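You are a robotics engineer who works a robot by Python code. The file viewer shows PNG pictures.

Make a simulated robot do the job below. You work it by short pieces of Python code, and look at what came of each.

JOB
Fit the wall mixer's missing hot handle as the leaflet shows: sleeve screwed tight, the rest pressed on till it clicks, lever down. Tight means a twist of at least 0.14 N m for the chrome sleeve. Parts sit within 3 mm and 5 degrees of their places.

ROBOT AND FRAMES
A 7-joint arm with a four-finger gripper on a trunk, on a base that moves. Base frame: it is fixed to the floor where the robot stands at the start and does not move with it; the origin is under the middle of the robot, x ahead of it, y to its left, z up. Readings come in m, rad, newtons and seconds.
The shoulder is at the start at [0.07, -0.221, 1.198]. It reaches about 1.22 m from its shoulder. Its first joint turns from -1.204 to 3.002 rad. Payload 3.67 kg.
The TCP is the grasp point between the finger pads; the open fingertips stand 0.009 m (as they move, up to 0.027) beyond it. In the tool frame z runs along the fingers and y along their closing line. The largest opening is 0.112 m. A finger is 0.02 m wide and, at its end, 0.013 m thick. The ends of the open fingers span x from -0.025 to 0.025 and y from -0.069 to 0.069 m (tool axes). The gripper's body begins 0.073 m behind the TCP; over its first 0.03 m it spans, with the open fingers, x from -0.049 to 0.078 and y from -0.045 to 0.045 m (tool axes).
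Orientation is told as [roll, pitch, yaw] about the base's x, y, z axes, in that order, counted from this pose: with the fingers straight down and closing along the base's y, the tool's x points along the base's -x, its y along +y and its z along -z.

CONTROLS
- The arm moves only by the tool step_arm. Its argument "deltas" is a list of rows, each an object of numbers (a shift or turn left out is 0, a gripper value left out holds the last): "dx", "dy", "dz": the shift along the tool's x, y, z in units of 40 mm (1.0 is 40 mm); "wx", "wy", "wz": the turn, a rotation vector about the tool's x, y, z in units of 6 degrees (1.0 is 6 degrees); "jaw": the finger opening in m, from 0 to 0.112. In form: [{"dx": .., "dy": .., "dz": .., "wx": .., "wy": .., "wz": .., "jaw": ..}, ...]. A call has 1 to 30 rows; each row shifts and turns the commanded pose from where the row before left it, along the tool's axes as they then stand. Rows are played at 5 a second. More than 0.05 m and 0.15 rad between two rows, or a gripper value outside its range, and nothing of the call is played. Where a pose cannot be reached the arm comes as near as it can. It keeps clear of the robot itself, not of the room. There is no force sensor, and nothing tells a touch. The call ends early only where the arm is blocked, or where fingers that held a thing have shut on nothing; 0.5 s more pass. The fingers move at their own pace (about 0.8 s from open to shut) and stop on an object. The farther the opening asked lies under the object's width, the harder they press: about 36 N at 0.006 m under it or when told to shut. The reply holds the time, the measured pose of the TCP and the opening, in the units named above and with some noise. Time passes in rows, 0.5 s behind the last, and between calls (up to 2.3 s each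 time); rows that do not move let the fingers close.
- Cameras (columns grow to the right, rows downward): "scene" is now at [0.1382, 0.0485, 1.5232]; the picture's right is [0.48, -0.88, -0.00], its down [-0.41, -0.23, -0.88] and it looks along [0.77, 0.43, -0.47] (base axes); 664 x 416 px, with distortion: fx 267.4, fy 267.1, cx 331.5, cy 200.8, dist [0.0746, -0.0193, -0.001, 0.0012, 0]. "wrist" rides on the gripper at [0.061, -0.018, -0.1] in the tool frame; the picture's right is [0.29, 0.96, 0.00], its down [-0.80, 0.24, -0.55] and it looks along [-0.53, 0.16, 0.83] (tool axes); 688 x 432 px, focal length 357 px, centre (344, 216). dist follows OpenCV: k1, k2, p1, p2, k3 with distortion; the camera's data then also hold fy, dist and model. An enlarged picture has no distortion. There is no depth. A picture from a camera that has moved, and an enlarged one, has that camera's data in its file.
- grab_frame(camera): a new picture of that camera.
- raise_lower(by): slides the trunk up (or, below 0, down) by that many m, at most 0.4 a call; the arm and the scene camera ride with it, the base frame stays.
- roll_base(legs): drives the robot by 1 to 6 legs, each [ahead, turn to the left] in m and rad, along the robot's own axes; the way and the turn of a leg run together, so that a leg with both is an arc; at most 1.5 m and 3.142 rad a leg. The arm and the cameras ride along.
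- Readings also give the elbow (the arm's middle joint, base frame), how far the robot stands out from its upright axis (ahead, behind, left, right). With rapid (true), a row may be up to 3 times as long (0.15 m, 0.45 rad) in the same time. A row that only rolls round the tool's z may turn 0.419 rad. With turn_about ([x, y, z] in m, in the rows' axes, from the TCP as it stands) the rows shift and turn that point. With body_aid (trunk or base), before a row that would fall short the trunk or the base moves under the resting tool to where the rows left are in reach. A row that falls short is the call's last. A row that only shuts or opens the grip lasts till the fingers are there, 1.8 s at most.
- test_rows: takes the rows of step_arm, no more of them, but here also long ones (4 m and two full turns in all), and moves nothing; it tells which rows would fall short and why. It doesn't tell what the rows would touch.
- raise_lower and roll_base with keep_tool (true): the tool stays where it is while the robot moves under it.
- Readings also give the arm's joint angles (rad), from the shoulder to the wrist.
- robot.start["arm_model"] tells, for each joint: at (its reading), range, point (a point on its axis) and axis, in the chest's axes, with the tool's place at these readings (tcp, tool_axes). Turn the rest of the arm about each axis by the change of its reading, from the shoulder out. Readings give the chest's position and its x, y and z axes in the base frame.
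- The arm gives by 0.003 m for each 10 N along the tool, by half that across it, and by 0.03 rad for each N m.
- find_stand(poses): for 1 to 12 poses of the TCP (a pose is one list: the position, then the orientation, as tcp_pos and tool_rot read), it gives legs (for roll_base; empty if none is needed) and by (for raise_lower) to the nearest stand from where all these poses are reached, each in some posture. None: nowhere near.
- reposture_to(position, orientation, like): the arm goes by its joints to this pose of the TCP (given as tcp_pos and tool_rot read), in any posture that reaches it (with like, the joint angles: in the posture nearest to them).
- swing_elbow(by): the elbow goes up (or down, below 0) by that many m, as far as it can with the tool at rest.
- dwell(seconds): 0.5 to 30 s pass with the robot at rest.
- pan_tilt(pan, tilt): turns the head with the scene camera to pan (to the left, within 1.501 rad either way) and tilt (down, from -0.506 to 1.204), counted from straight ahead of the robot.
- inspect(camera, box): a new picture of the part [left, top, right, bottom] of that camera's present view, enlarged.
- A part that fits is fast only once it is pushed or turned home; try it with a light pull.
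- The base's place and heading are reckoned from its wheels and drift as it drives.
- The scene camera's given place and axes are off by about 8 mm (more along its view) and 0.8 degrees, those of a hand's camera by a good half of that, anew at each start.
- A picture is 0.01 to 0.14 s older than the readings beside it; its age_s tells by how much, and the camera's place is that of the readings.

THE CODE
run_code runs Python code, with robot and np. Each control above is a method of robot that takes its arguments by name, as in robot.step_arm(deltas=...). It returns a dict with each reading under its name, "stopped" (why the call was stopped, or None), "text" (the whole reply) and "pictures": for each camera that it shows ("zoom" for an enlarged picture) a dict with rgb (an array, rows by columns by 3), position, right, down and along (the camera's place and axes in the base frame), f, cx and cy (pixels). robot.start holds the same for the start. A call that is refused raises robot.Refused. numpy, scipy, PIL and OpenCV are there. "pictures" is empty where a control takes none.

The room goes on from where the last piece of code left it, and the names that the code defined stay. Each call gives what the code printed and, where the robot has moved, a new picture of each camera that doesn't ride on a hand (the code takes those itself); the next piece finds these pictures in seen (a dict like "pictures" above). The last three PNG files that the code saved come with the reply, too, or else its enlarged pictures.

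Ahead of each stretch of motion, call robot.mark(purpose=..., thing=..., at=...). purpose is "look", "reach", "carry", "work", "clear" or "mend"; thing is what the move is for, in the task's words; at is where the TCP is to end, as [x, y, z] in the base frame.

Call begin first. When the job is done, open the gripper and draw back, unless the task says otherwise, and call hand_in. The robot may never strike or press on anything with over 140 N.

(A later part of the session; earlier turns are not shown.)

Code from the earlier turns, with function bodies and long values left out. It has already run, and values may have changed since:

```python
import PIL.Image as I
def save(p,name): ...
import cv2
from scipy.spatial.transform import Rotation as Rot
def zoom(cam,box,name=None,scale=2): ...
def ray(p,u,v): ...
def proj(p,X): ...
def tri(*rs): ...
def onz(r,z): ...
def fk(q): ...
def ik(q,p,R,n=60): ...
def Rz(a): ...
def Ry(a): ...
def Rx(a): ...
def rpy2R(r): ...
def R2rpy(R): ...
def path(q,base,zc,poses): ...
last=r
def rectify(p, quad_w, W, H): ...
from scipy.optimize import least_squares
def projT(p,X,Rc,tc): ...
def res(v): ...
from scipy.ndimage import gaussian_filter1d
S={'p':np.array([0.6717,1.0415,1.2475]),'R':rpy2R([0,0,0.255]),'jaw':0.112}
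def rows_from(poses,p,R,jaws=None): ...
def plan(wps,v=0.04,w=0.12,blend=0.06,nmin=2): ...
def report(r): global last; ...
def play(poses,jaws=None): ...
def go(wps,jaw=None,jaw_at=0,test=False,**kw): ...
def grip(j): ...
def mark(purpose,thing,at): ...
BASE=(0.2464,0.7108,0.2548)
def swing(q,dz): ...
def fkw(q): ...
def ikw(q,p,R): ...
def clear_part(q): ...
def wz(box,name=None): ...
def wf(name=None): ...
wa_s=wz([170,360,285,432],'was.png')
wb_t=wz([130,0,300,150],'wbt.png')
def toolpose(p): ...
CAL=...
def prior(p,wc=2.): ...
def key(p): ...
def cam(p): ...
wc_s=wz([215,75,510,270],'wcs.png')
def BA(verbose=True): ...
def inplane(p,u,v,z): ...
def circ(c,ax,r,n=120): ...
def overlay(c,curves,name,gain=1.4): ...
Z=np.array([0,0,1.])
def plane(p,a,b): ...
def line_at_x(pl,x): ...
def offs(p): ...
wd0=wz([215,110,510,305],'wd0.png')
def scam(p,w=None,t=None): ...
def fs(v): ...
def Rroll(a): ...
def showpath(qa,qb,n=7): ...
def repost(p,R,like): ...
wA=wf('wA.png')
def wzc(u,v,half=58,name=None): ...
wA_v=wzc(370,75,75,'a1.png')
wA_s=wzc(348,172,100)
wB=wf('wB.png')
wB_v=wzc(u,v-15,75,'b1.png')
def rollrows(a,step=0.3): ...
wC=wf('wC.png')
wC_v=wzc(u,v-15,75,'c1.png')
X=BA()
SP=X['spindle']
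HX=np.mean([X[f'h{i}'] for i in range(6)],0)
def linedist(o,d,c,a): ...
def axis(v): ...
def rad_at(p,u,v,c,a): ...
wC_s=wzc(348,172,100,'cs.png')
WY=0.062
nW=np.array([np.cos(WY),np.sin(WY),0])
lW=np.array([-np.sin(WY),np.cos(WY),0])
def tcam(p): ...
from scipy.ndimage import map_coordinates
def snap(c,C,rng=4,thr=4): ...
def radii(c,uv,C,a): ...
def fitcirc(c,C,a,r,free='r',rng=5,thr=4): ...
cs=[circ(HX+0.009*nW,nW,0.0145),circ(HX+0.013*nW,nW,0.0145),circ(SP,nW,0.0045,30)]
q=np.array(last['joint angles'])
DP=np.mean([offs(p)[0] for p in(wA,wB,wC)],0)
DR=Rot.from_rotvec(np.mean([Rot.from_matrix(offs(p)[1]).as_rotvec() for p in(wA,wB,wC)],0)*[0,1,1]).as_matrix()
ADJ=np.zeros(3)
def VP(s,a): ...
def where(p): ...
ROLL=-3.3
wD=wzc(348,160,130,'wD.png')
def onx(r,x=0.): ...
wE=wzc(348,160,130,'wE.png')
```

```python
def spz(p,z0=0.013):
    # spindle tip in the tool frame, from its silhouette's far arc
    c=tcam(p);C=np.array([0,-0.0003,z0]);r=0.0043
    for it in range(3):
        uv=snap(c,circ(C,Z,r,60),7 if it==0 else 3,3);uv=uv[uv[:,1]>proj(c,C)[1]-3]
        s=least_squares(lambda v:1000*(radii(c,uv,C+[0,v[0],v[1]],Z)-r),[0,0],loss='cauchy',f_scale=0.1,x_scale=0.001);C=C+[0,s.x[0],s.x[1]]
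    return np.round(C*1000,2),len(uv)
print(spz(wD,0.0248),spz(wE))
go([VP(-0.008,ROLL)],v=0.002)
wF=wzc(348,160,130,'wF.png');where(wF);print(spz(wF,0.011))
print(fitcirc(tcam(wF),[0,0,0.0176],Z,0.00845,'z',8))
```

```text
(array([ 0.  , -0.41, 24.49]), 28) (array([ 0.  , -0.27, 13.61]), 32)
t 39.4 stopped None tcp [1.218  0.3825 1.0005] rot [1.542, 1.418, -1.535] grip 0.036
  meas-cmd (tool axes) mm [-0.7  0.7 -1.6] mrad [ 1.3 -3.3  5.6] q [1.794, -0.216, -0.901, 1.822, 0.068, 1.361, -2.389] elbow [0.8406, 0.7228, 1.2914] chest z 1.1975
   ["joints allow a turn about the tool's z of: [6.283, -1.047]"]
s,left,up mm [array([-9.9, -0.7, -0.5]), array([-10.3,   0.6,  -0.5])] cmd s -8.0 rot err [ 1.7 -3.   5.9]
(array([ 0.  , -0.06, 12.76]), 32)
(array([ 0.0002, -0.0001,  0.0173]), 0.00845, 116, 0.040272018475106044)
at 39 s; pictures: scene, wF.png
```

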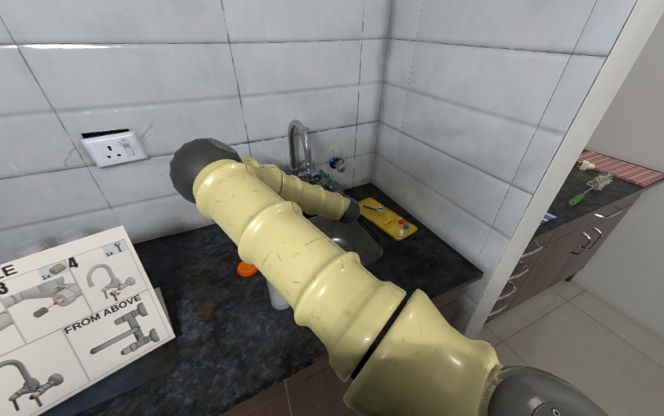

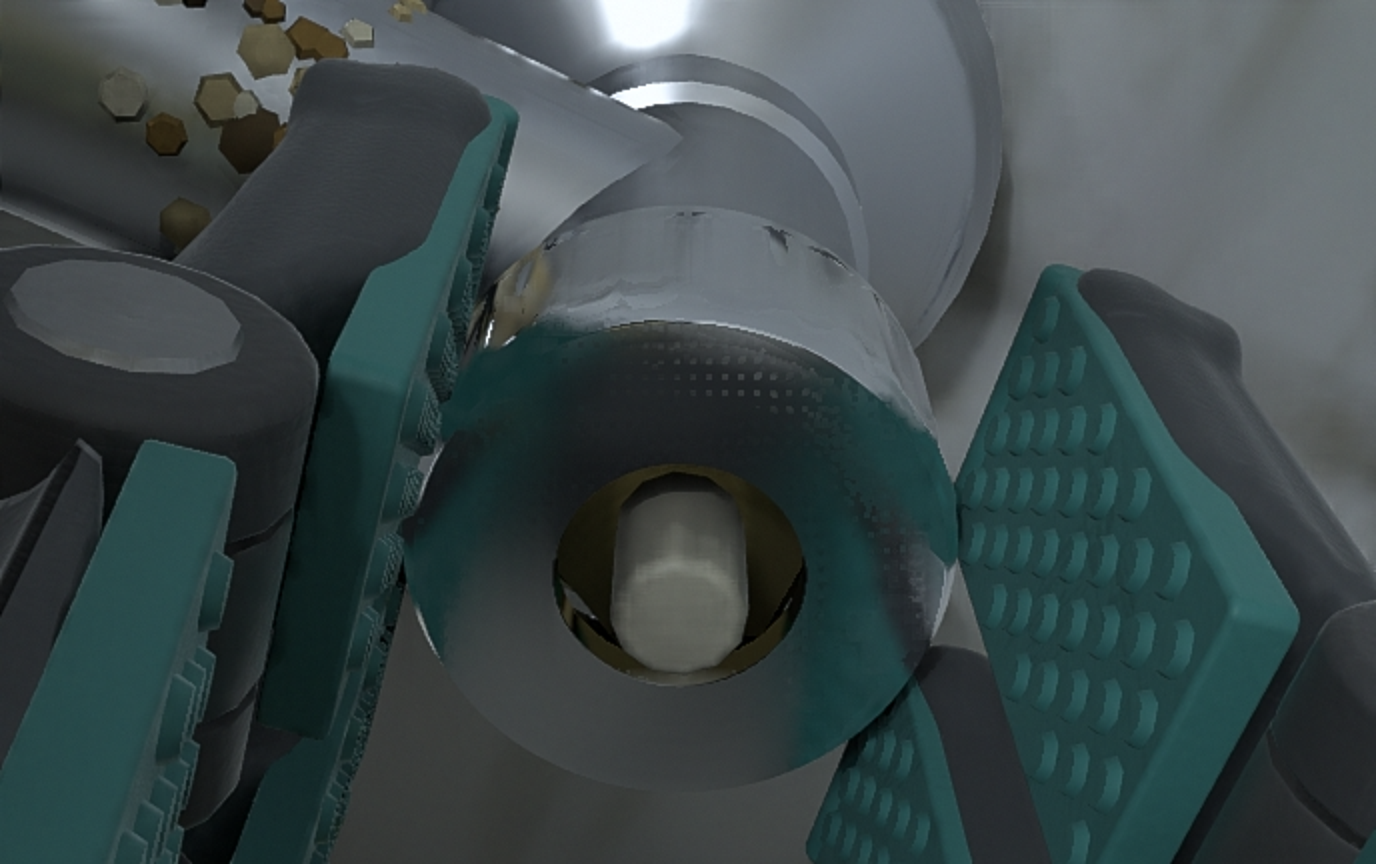

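```python
SCUR=-0.008
def screw(da,ds=0.,jaw=None,step=0.14,name='wF.png'):
    global ROLL,SCUR,wF
    n=max(1,int(np.ceil(abs(da)/step)))
    poses=[VP(SCUR+ds*(i+1)/n,ROLL+da*(i+1)/n) for i in range(n)]
    ROLL+=da;SCUR+=ds
    play(poses,[jaw]+[None]*(n-1))
    wF=wzc(348,160,130,name);where(wF);print('roll %.2f'%ROLL,'spindle',spz(wF,0.012),'sleeve',np.round(1000*fitcirc(tcam(wF),[0,0,0.0174],Z,0.00845,'z',5)[0],2))
    return wF
k1=screw(1.4,0.0003,jaw=0.0325)
sc=zoom('scene',[292,158,342,190],'sc.png')
```

```text
t 41.8 stopped None tcp [1.2184 0.3826 1.0005] rot [-1.57, 0.331, 1.635] grip 0.036
  meas-cmd (tool axes) mm [ 0.5  0.7 -1.5] mrad [ 0.3 -0.4 -1.9] q [2.084, 0.138, -0.487, 1.82, -0.169, 1.34, -1.503] elbow [0.838, 0.548, 1.4211] chest z 1.198
   ["joints allow a turn about the tool's z of: [5.934, -2.443]"]
s,left,up mm [array([-9.5, -0.7, -0.5]), array([-10.1,   0.4,  -0.1])] cmd s -7.7 rot err [ 0.9 -0.1 -2.5]
roll -1.90 spindle (array([ 0.  , -0.03, 12.04]), 28) sleeve [-0.04  0.02 17.59]
at 42 s; pictures: scene, wF.png, sc.png
```

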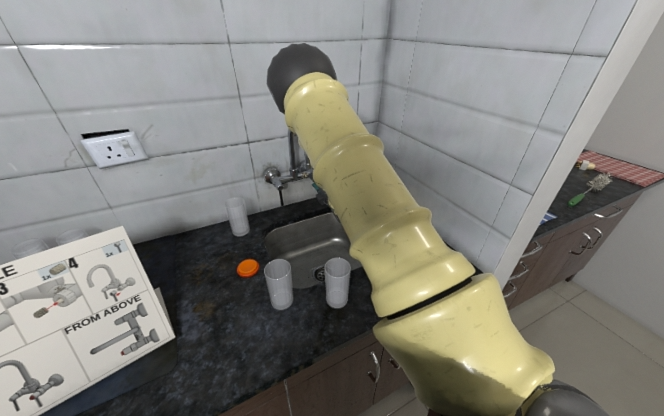

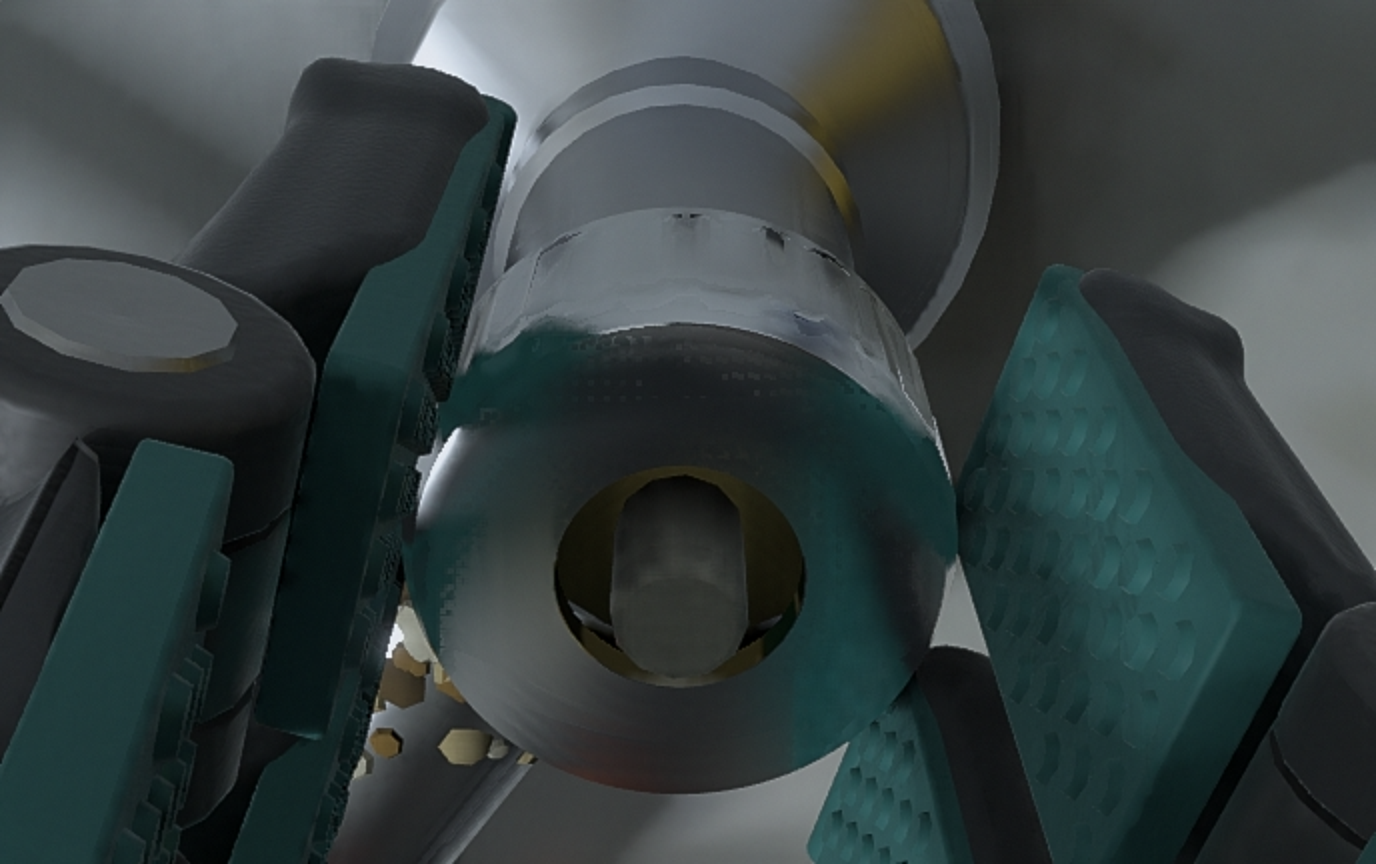

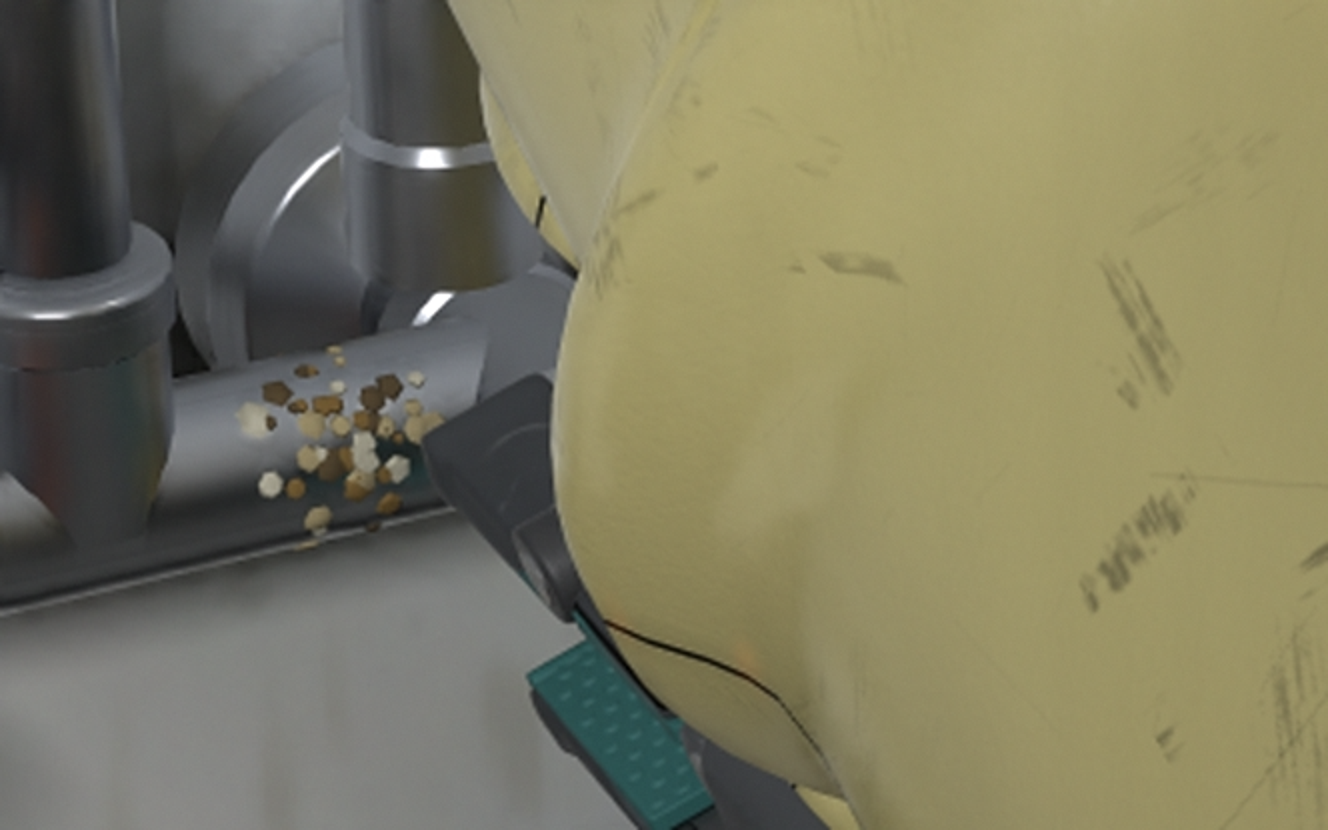

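```python
k2=screw(1.2,0.0003,name='k2.png')
def rollerr(p):return Rot.from_matrix(p['cmd'][1].T@prior(p)[1]).as_rotvec()[2]
if rollerr(k2)>-0.010:k3=screw(1.1,0.0003,name='k3.png')
sc=zoom('scene',[292,158,342,190],'sc.png')
```

```text
t 44.0 stopped None tcp [1.2192 0.3845 1.0021] rot [-1.564, -0.868, 1.629] grip 0.036
  meas-cmd (tool axes) mm [-1.6  0.2 -0.9] mrad [-2.2  2.7 -2.8] q [2.229, 0.538, -0.168, 1.82, -0.36, 1.213, -0.763] elbow [0.8013, 0.3454, 1.4385] chest z 1.1978
   ["joints allow a turn about the tool's z of: [4.712, -3.665]"]
s,left,up mm [array([-8.6,  1.2,  1.1]), array([-9.3,  0.8,  1. ])] cmd s -7.4 rot err [-2.   3.  -2.9]
roll -0.70 spindle (array([ 0.  ,  0.03, 11.77]), 32) sleeve [-0.   -0.01 17.34]
t 46.0 stopped None tcp [1.2195 0.3844 1.0021] rot [1.567, -1.173, -1.502] grip 0.036
  meas-cmd (tool axes) mm [-0.6  1.4 -0.9] mrad [-1.5  1.2 -2.3] q [2.232, 0.911, 0.154, 1.82, -0.475, 1.051, -0.066] elbow [0.7415, 0.1883, 1.3675] chest z 1.1976
   ["joints allow a turn about the tool's z of: [3.665, -4.712]"]
s,left,up mm [array([-8.3,  1.1,  1.1]), array([-9.3,  0.1,  0.4])] cmd s -7.1 rot err [-0.8  1.9 -2.1]
roll 0.40 spindle (array([ 0.  ,  0.01, 11.4 ]), 23) sleeve [-0.21  0.   17.66]
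at 46 s; pictures: scene, k2.png, k3.png, sc.png
```

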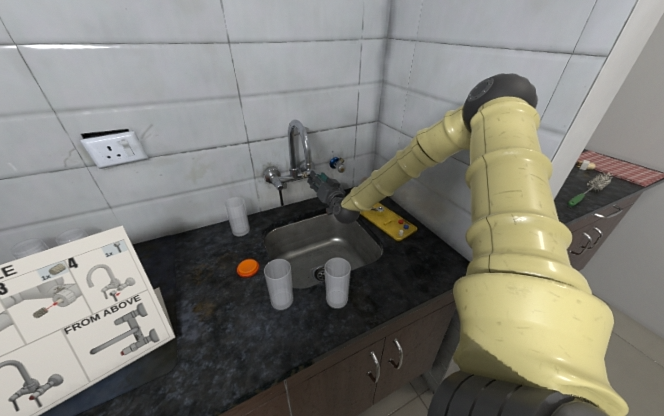

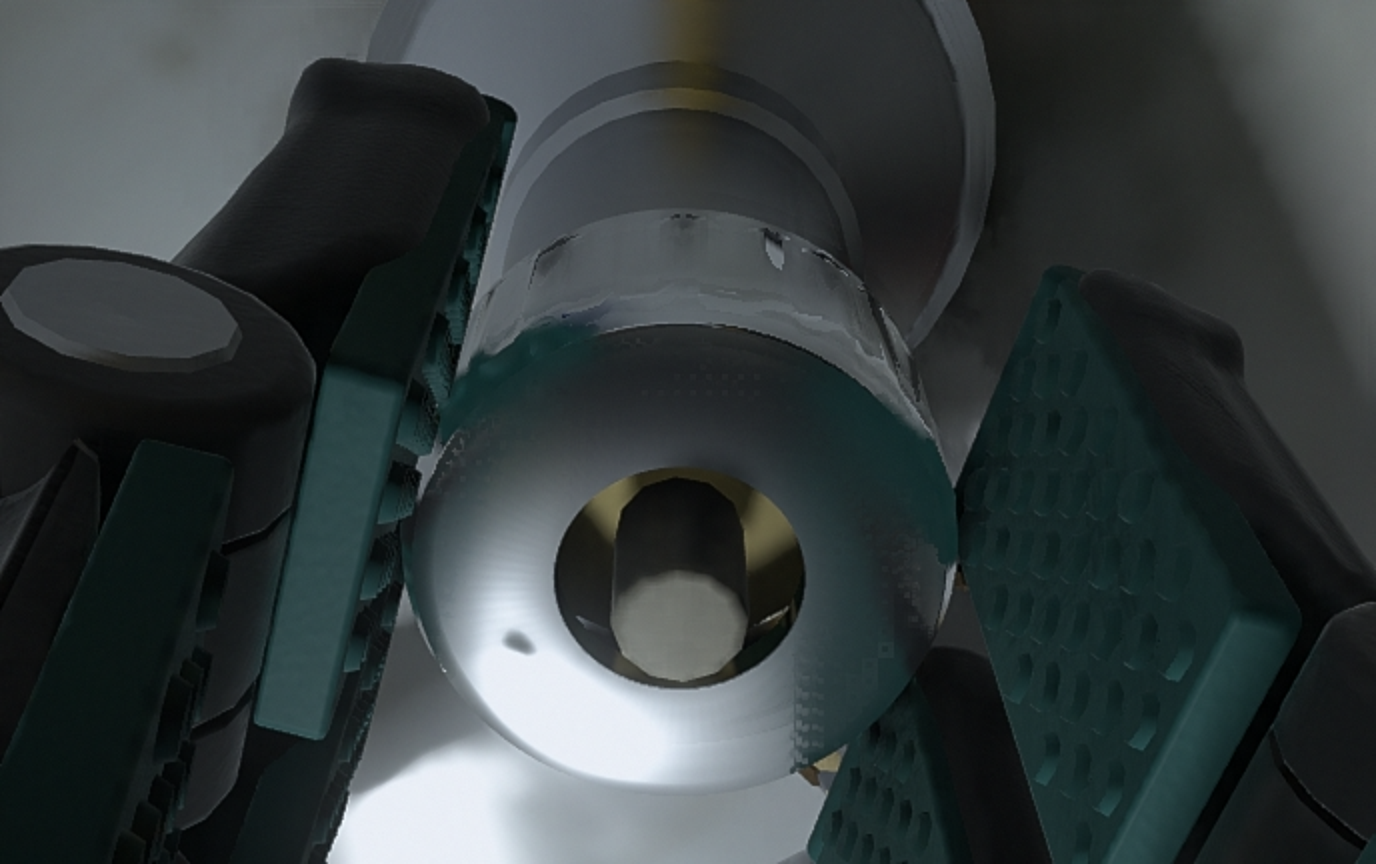

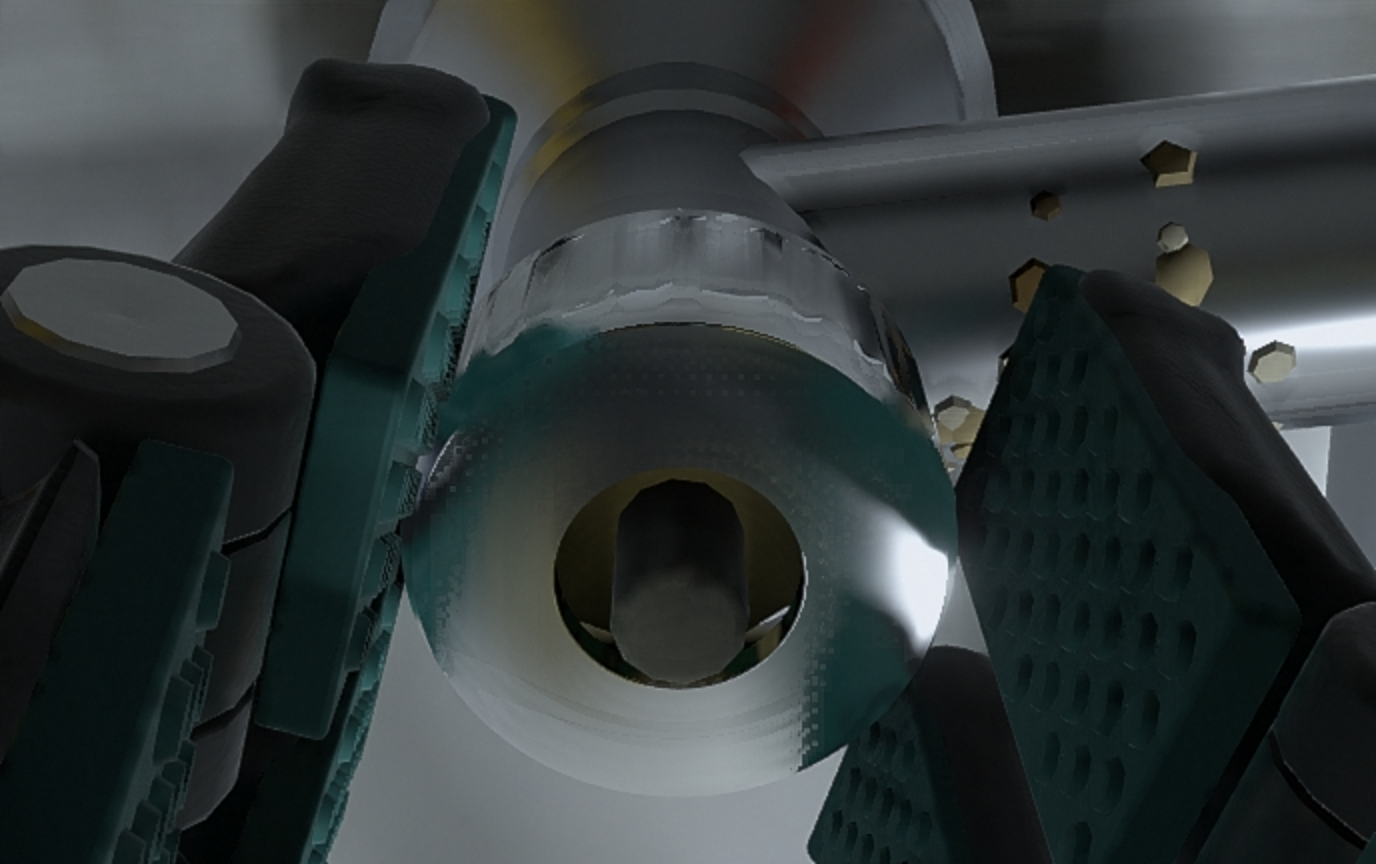

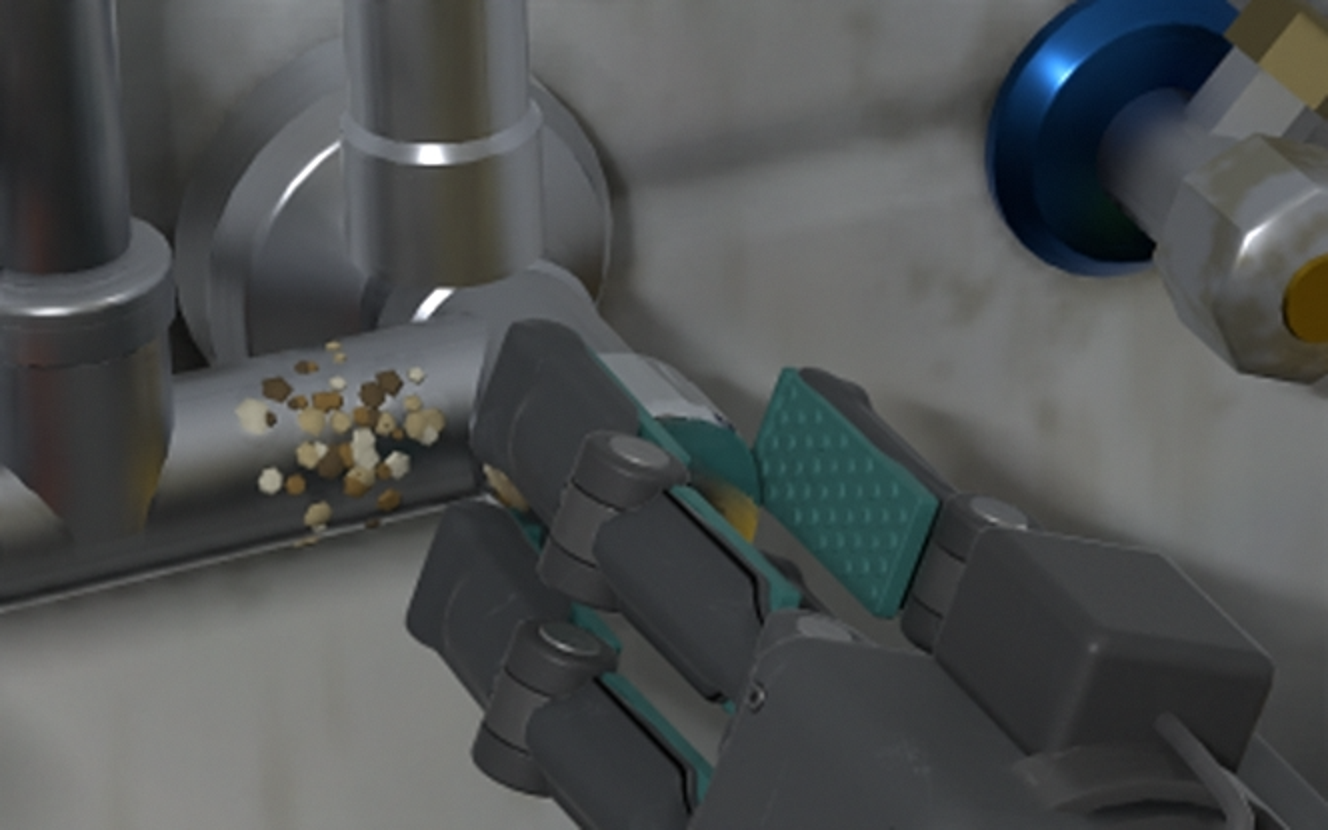

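```python
mark('work','chrome sleeve',VP(SCUR,0)[0])
poses=[(S['p'].copy(),S['R'].copy())]+rollrows(-3.6,0.36)
play(poses,[0.05]+[None]*(len(poses)-1));ROLL-=3.6
k4=wzc(348,160,130,'k4.png');where(k4);print(spz(k4,0.009),fitcirc(tcam(k4),[0,0,0.015],Z,0.00845,'z',8))
sc=zoom('scene',[292,158,342,190],'sc.png')
```

```text
t 49.5 stopped None tcp [1.2204 0.3833 1.0016] rot [1.553, 1.513, -1.529] grip 0.0495
  meas-cmd (tool axes) mm [ 0.5  0.1 -0. ] mrad [-3.9 -0.3  0.6] q [1.815, -0.197, -0.871, 1.819, 0.061, 1.361, -2.327] elbow [0.8456, 0.7138, 1.2966] chest z 1.1976
   ["joints allow a turn about the tool's z of: [6.283, -1.047]"]
s,left,up mm [array([-7.4, -0.1,  0.6]), array([-8.3,  0.1,  0.5])] cmd s -7.1 rot err [-3.  -0.2  0.1]
(array([ 0.  , -0.66,  9.72]), 19) (array([-0.0002, -0.0006,  0.0169]), 0.00845, 113, 0.0347393346949703)
at 50 s; pictures: scene, k4.png, sc.png
```

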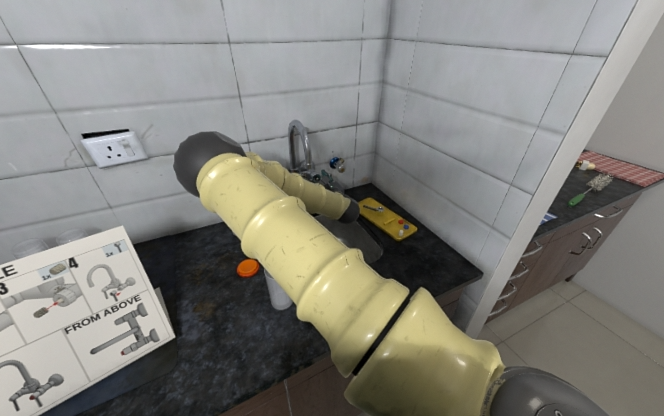

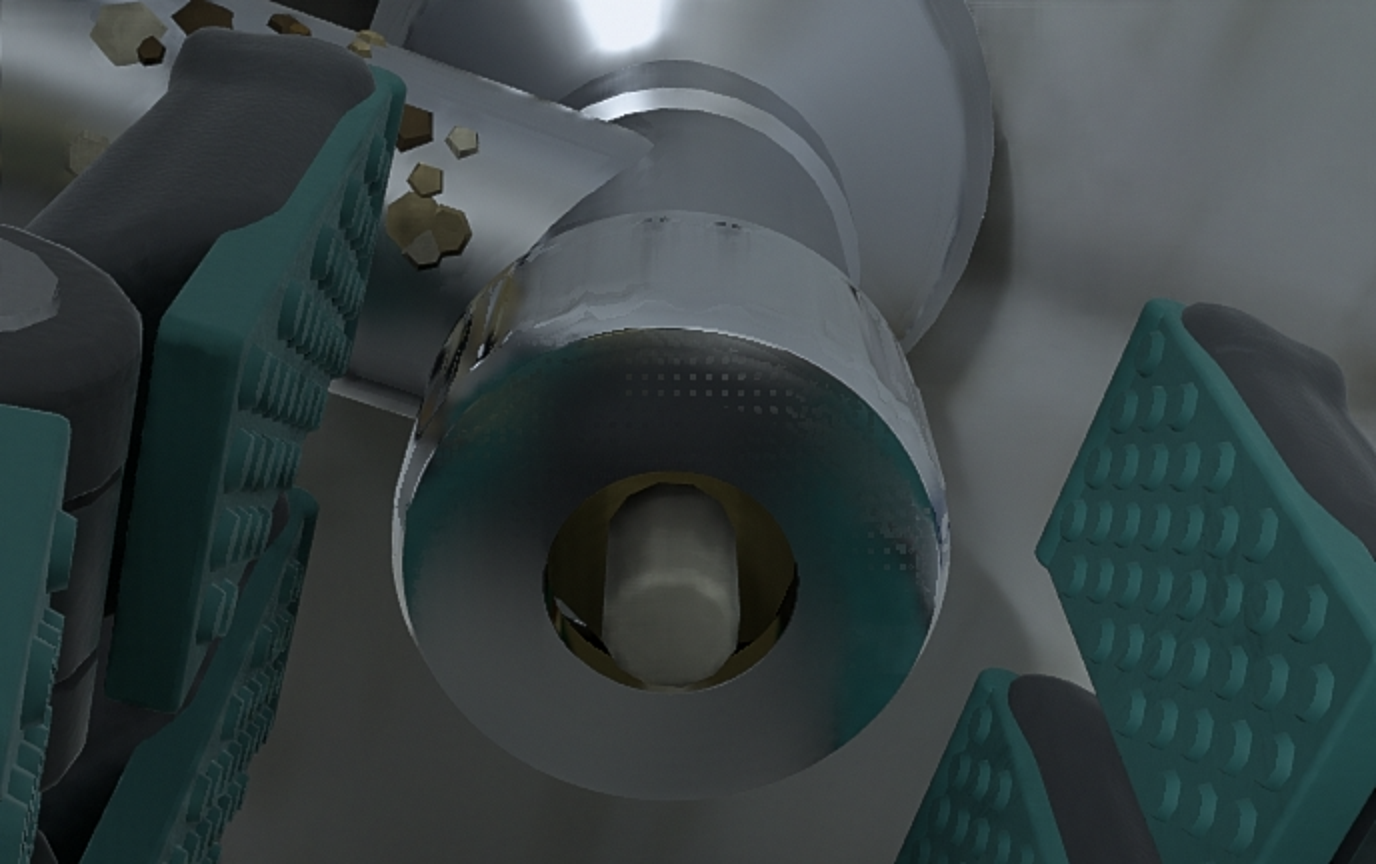

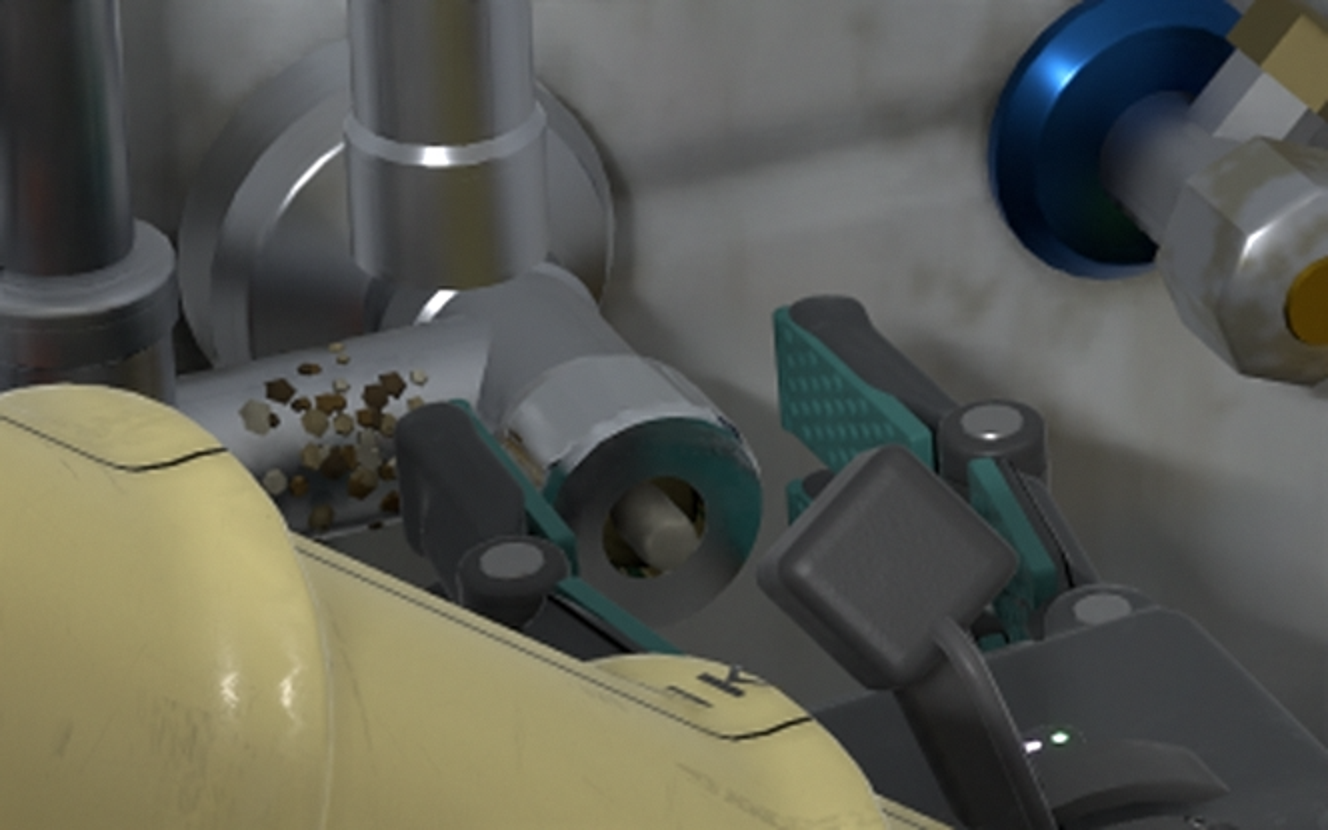

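```python
ADJ=0.0005*lW
grip(0.0325)
k5=wzc(348,160,130);where(k5)
k6=screw(1.2,0.001,name='k6.png')
if rollerr(k6)>-0.008:
    k7=screw(1.2,0.0003,name='k7.png')
    if rollerr(k7)>-0.008:k8=screw(1.1,0.0003,name='k8.png')
```

```text
t 50.2 stopped None tcp [1.2206 0.3838 1.0011] rot [1.541, 1.515, -1.539] grip 0.0363
  meas-cmd (tool axes) mm [ 0.1 -0.4  0.2] mrad [-1.9 -0.9  2.6] q [1.815, -0.197, -0.871, 1.817, 0.058, 1.363, -2.325] elbow [0.8425, 0.711, 1.2998] chest z 1.1976
   ["joints allow a turn about the tool's z of: [6.283, -1.047]"]
s,left,up mm [array([-7.2,  0.4,  0.1]), array([-8. , -0.6, -0.6])] cmd s -7.1 rot err [-0.9 -1.8  2.8]
t 52.4 stopped None tcp [1.2205 0.3847 1.0014] rot [-1.575, 0.427, 1.634] grip 0.0363
  meas-cmd (tool axes) mm [-0.6 -0.6 -0.8] mrad [4.9 0.6 2.1] q [2.068, 0.113, -0.508, 1.815, -0.154, 1.344, -1.569] elbow [0.8445, 0.5573, 1.4161] chest z 1.1978
   ["joints allow a turn about the tool's z of: [6.109, -2.269]"]
s,left,up mm [array([-7.2,  1.3,  0.4]), array([-7.5,  0.2,  0.4])] cmd s -6.1 rot err [4.4 0.8 1.3]
roll -2.00 spindle (array([ 0.  ,  0.11, 11.17]), 27) sleeve [ 0.6  -0.   16.17]
t 54.5 stopped None tcp [1.2205 0.3841 1.002 ] rot [-1.574, -0.772, 1.639] grip 0.0363
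  meas-cmd (tool axes) mm [-0.8 -0.5 -1.2] mrad [ 0.5 -4.   1.2] q [2.218, 0.508, -0.188, 1.815, -0.351, 1.229, -0.826] elbow [0.804, 0.358, 1.4389] chest z 1.1982
   ["joints allow a turn about the tool's z of: [4.887, -3.491]"]
s,left,up mm [array([-7.3,  0.7,  1. ]), array([-8.2,  1.4,  0.3])] cmd s -5.8 rot err [ 1.1 -4.1  0.2]
roll -0.80 spindle (array([ 0.  ,  0.17, 10.39]), 28) sleeve [ 0.49  0.05 16.23]
t 56.4 stopped None tcp [1.2211 0.3832 1.0018] rot [1.57, -1.267, -1.504] grip 0.0363
  meas-cmd (tool axes) mm [-0.9 -0.5 -0.9] mrad [-2.7  0.1  3.7] q [2.236, 0.883, 0.127, 1.815, -0.471, 1.061, -0.127] elbow [0.7443, 0.1992, 1.3742] chest z 1.1971
   ["joints allow a turn about the tool's z of: [3.665, -4.538]"]
s,left,up mm [array([-6.7, -0.2,  0.8]), array([-8.6, -0.2,  1. ])] cmd s -5.5 rot err [-1.5 -0.2  2.8]
roll 0.30 spindle (array([ 0.  ,  0.23, 10.4 ]), 26) sleeve [ 0.25  0.11 16.7 ]
at 56 s; pictures: scene, k6.png, k7.png, k8.png
```

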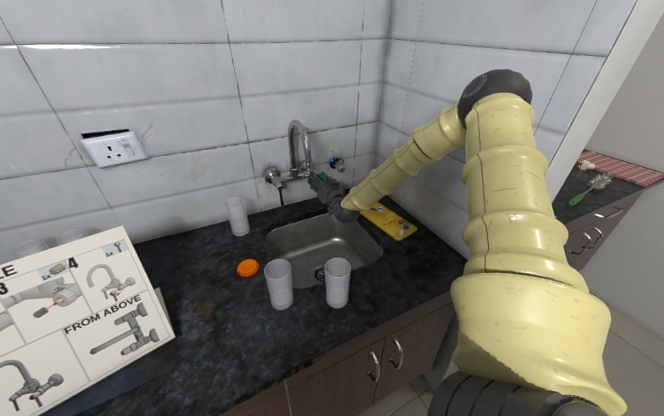

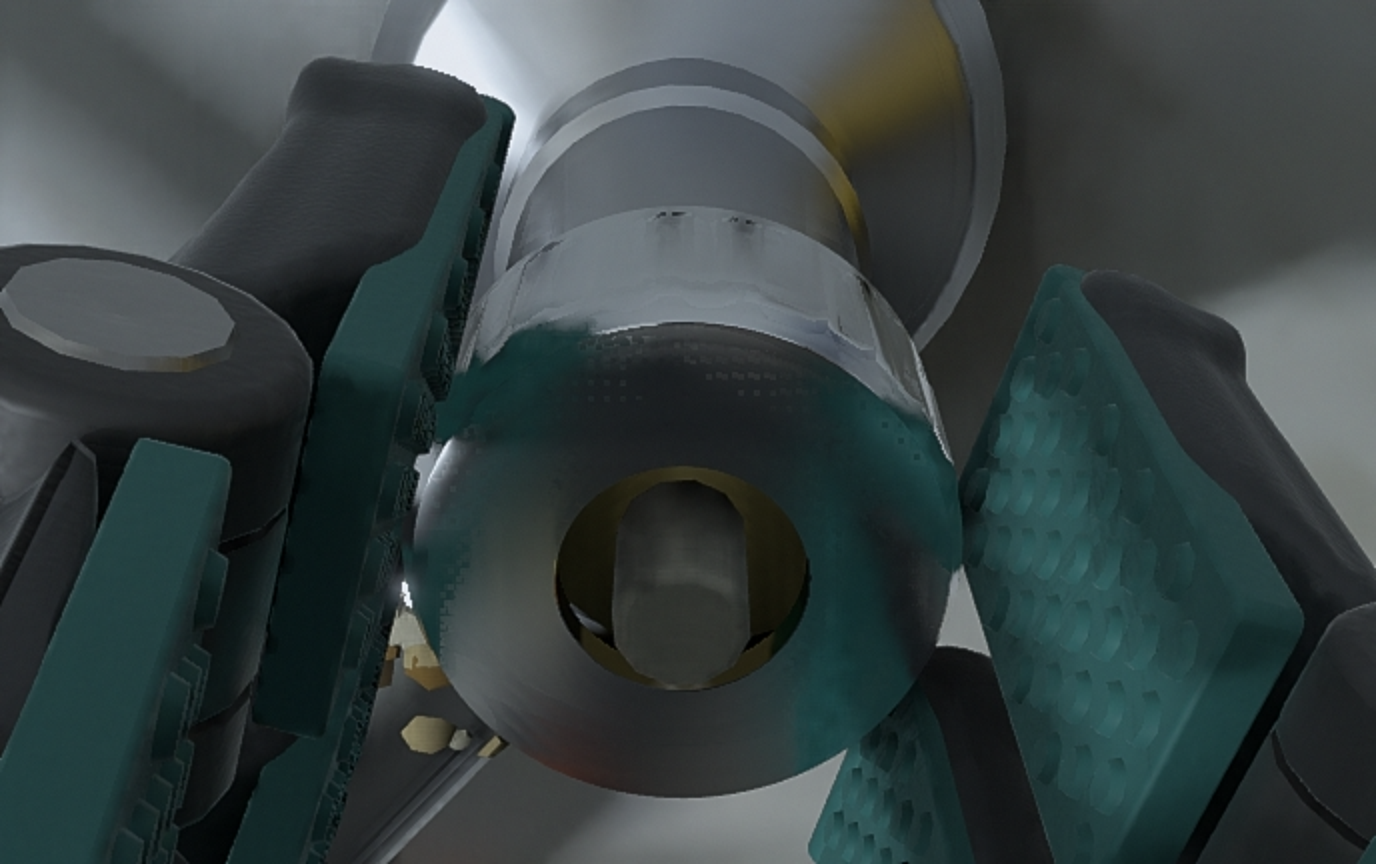

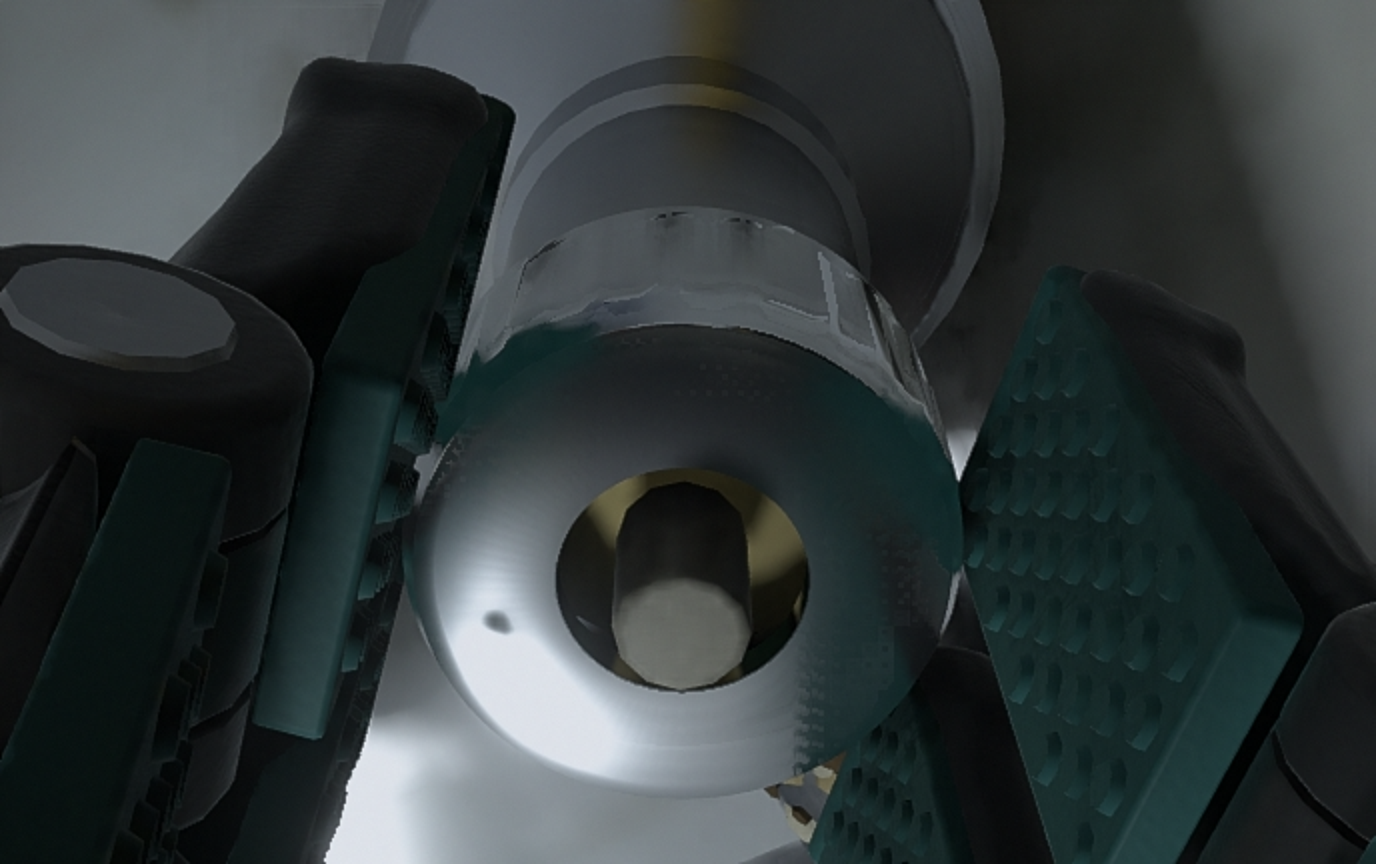

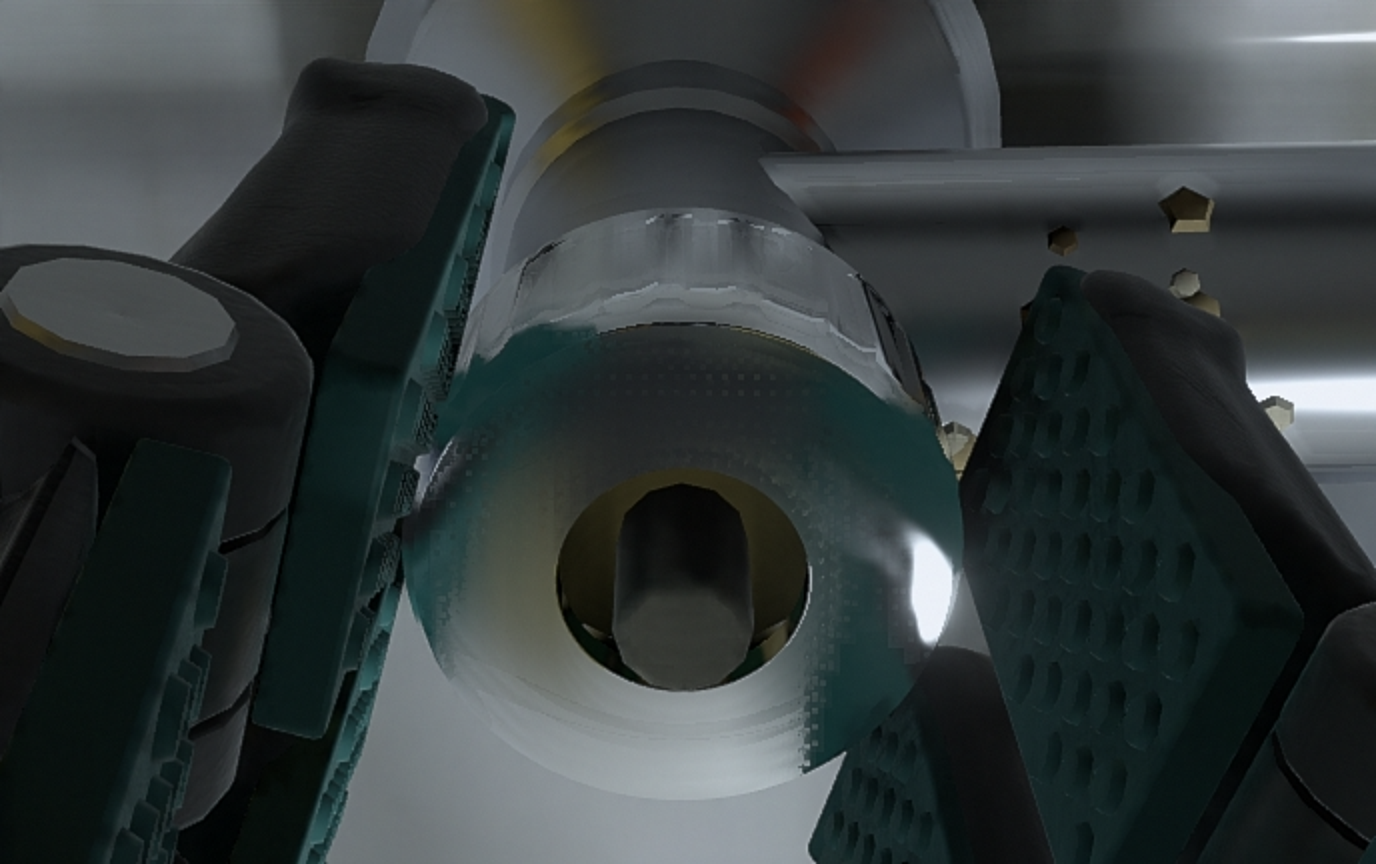

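```python
def stroke(tag):
    global ROLL
    a=-3.2-ROLL
    poses=[(S['p'].copy(),S['R'].copy())]+rollrows(a,0.36)
    play(poses,[0.05]+[None]*(len(poses)-1));ROLL+=a
    grip(0.0325)
    out=[wzc(348,160,130)];where(out[0])
    for i,da in enumerate((1.2,1.2,1.1)):
        out.append(screw(da,0.0003,name=None))
        if rollerr(out[-1])-rollerr(out[0])<-0.008:break
    ims=[o['rgb'][60:410,170:510] for o in out]
    while len(ims)<4:ims.append(ims[0]*0)
    I.fromarray(np.r_[np.concatenate(ims[:2],1),np.concatenate(ims[2:],1)]).resize((1360,1400),I.BICUBIC).save(tag+'.png')
    return out
st3=stroke('st3')
```

```text
t 60.0 stopped None tcp [1.2205 0.3845 0.9995] rot [1.525, 1.513, -1.546] grip 0.0495
  meas-cmd (tool axes) mm [-1.5 -0.7 -1.5] mrad [ 7.2 -1.3  0.6] q [1.819, -0.194, -0.867, 1.815, 0.052, 1.363, -2.328] elbow [0.8419, 0.7134, 1.3009] chest z 1.1976
   ["joints allow a turn about the tool's z of: [6.283, -1.047]"]
t 60.6 stopped None tcp [1.2207 0.3836 0.9998] rot [1.527, 1.513, -1.546] grip 0.0366
  meas-cmd (tool axes) mm [-1.3  0.2 -1.3] mrad [ 5.2 -1.3  0.6] q [1.819, -0.194, -0.867, 1.815, 0.054, 1.361, -2.328] elbow [0.8419, 0.7134, 1.3009] chest z 1.1976
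   ["joints allow a turn about the tool's z of: [6.283, -1.047]"]
s,left,up mm [array([-7.1,  0.2, -1.2]), array([-6.9, -0.2,  0.2])] cmd s -5.5 rot err [ 3.2 -1.3  1. ]
t 62.8 stopped None tcp [1.2209 0.384  0.9999] rot [-1.575, 0.426, 1.629] grip 0.0366
  meas-cmd (tool axes) mm [-0.5  1.  -1.4] mrad [2.9 5.2 3.1] q [2.066, 0.108, -0.51, 1.813, -0.143, 1.342, -1.566] elbow [0.8435, 0.5613, 1.4148] chest z 1.1968
   ["joints allow a turn about the tool's z of: [6.109, -2.269]"]
s,left,up mm [array([-6.9,  0.6, -1.1]), array([-6.7,  1.4, -1.2])] cmd s -5.2 rot err [2.3 5.5 3.1]
roll -2.00 spindle (array([0.  , 0.07, 9.83]), 29) sleeve [ 0.47  0.01 15.48]
t 64.9 stopped None tcp [1.2211 0.3838 1.0003] rot [-1.576, -0.774, 1.634] grip 0.0366
  meas-cmd (tool axes) mm [ 0.6  0.4 -1.5] mrad [ 6.  -0.5  3.1] q [2.217, 0.506, -0.187, 1.813, -0.344, 1.23, -0.826] elbow [0.8061, 0.3612, 1.4411] chest z 1.198
   ["joints allow a turn about the tool's z of: [4.887, -3.491]"]
s,left,up mm [array([-6.7,  0.4, -0.7]), array([-7.1,  1.2,  0.4])] cmd s -4.9 rot err [ 5.9 -0.   2.4]
roll -0.80 spindle (array([ 0.  , -0.01,  9.55]), 17) sleeve [ 0.34  0.   15.67]
t 66.9 stopped None tcp [1.2212 0.3834 1.0017] rot [1.568, -1.265, -1.509] grip 0.0366
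  meas-cmd (tool axes) mm [-0.8 -0.3 -1.7] mrad [ 4.1 -1.4  5.7] q [2.231, 0.881, 0.133, 1.815, -0.463, 1.066, -0.129] elbow [0.7488, 0.2015, 1.3769] chest z 1.1985
   ["joints allow a turn about the tool's z of: [3.665, -4.538]"]
s,left,up mm [array([-6.6, -0. ,  0.7]), array([-7.4, -1.3,  1.2])] cmd s -4.6 rot err [ 4.4 -2.6  5.4]
roll 0.30 spindle (array([ 0.  , -0.19,  9.72]), 13) sleeve [ 0.02  0.06 16.26]
at 67 s; pictures: scene, st3.png
```

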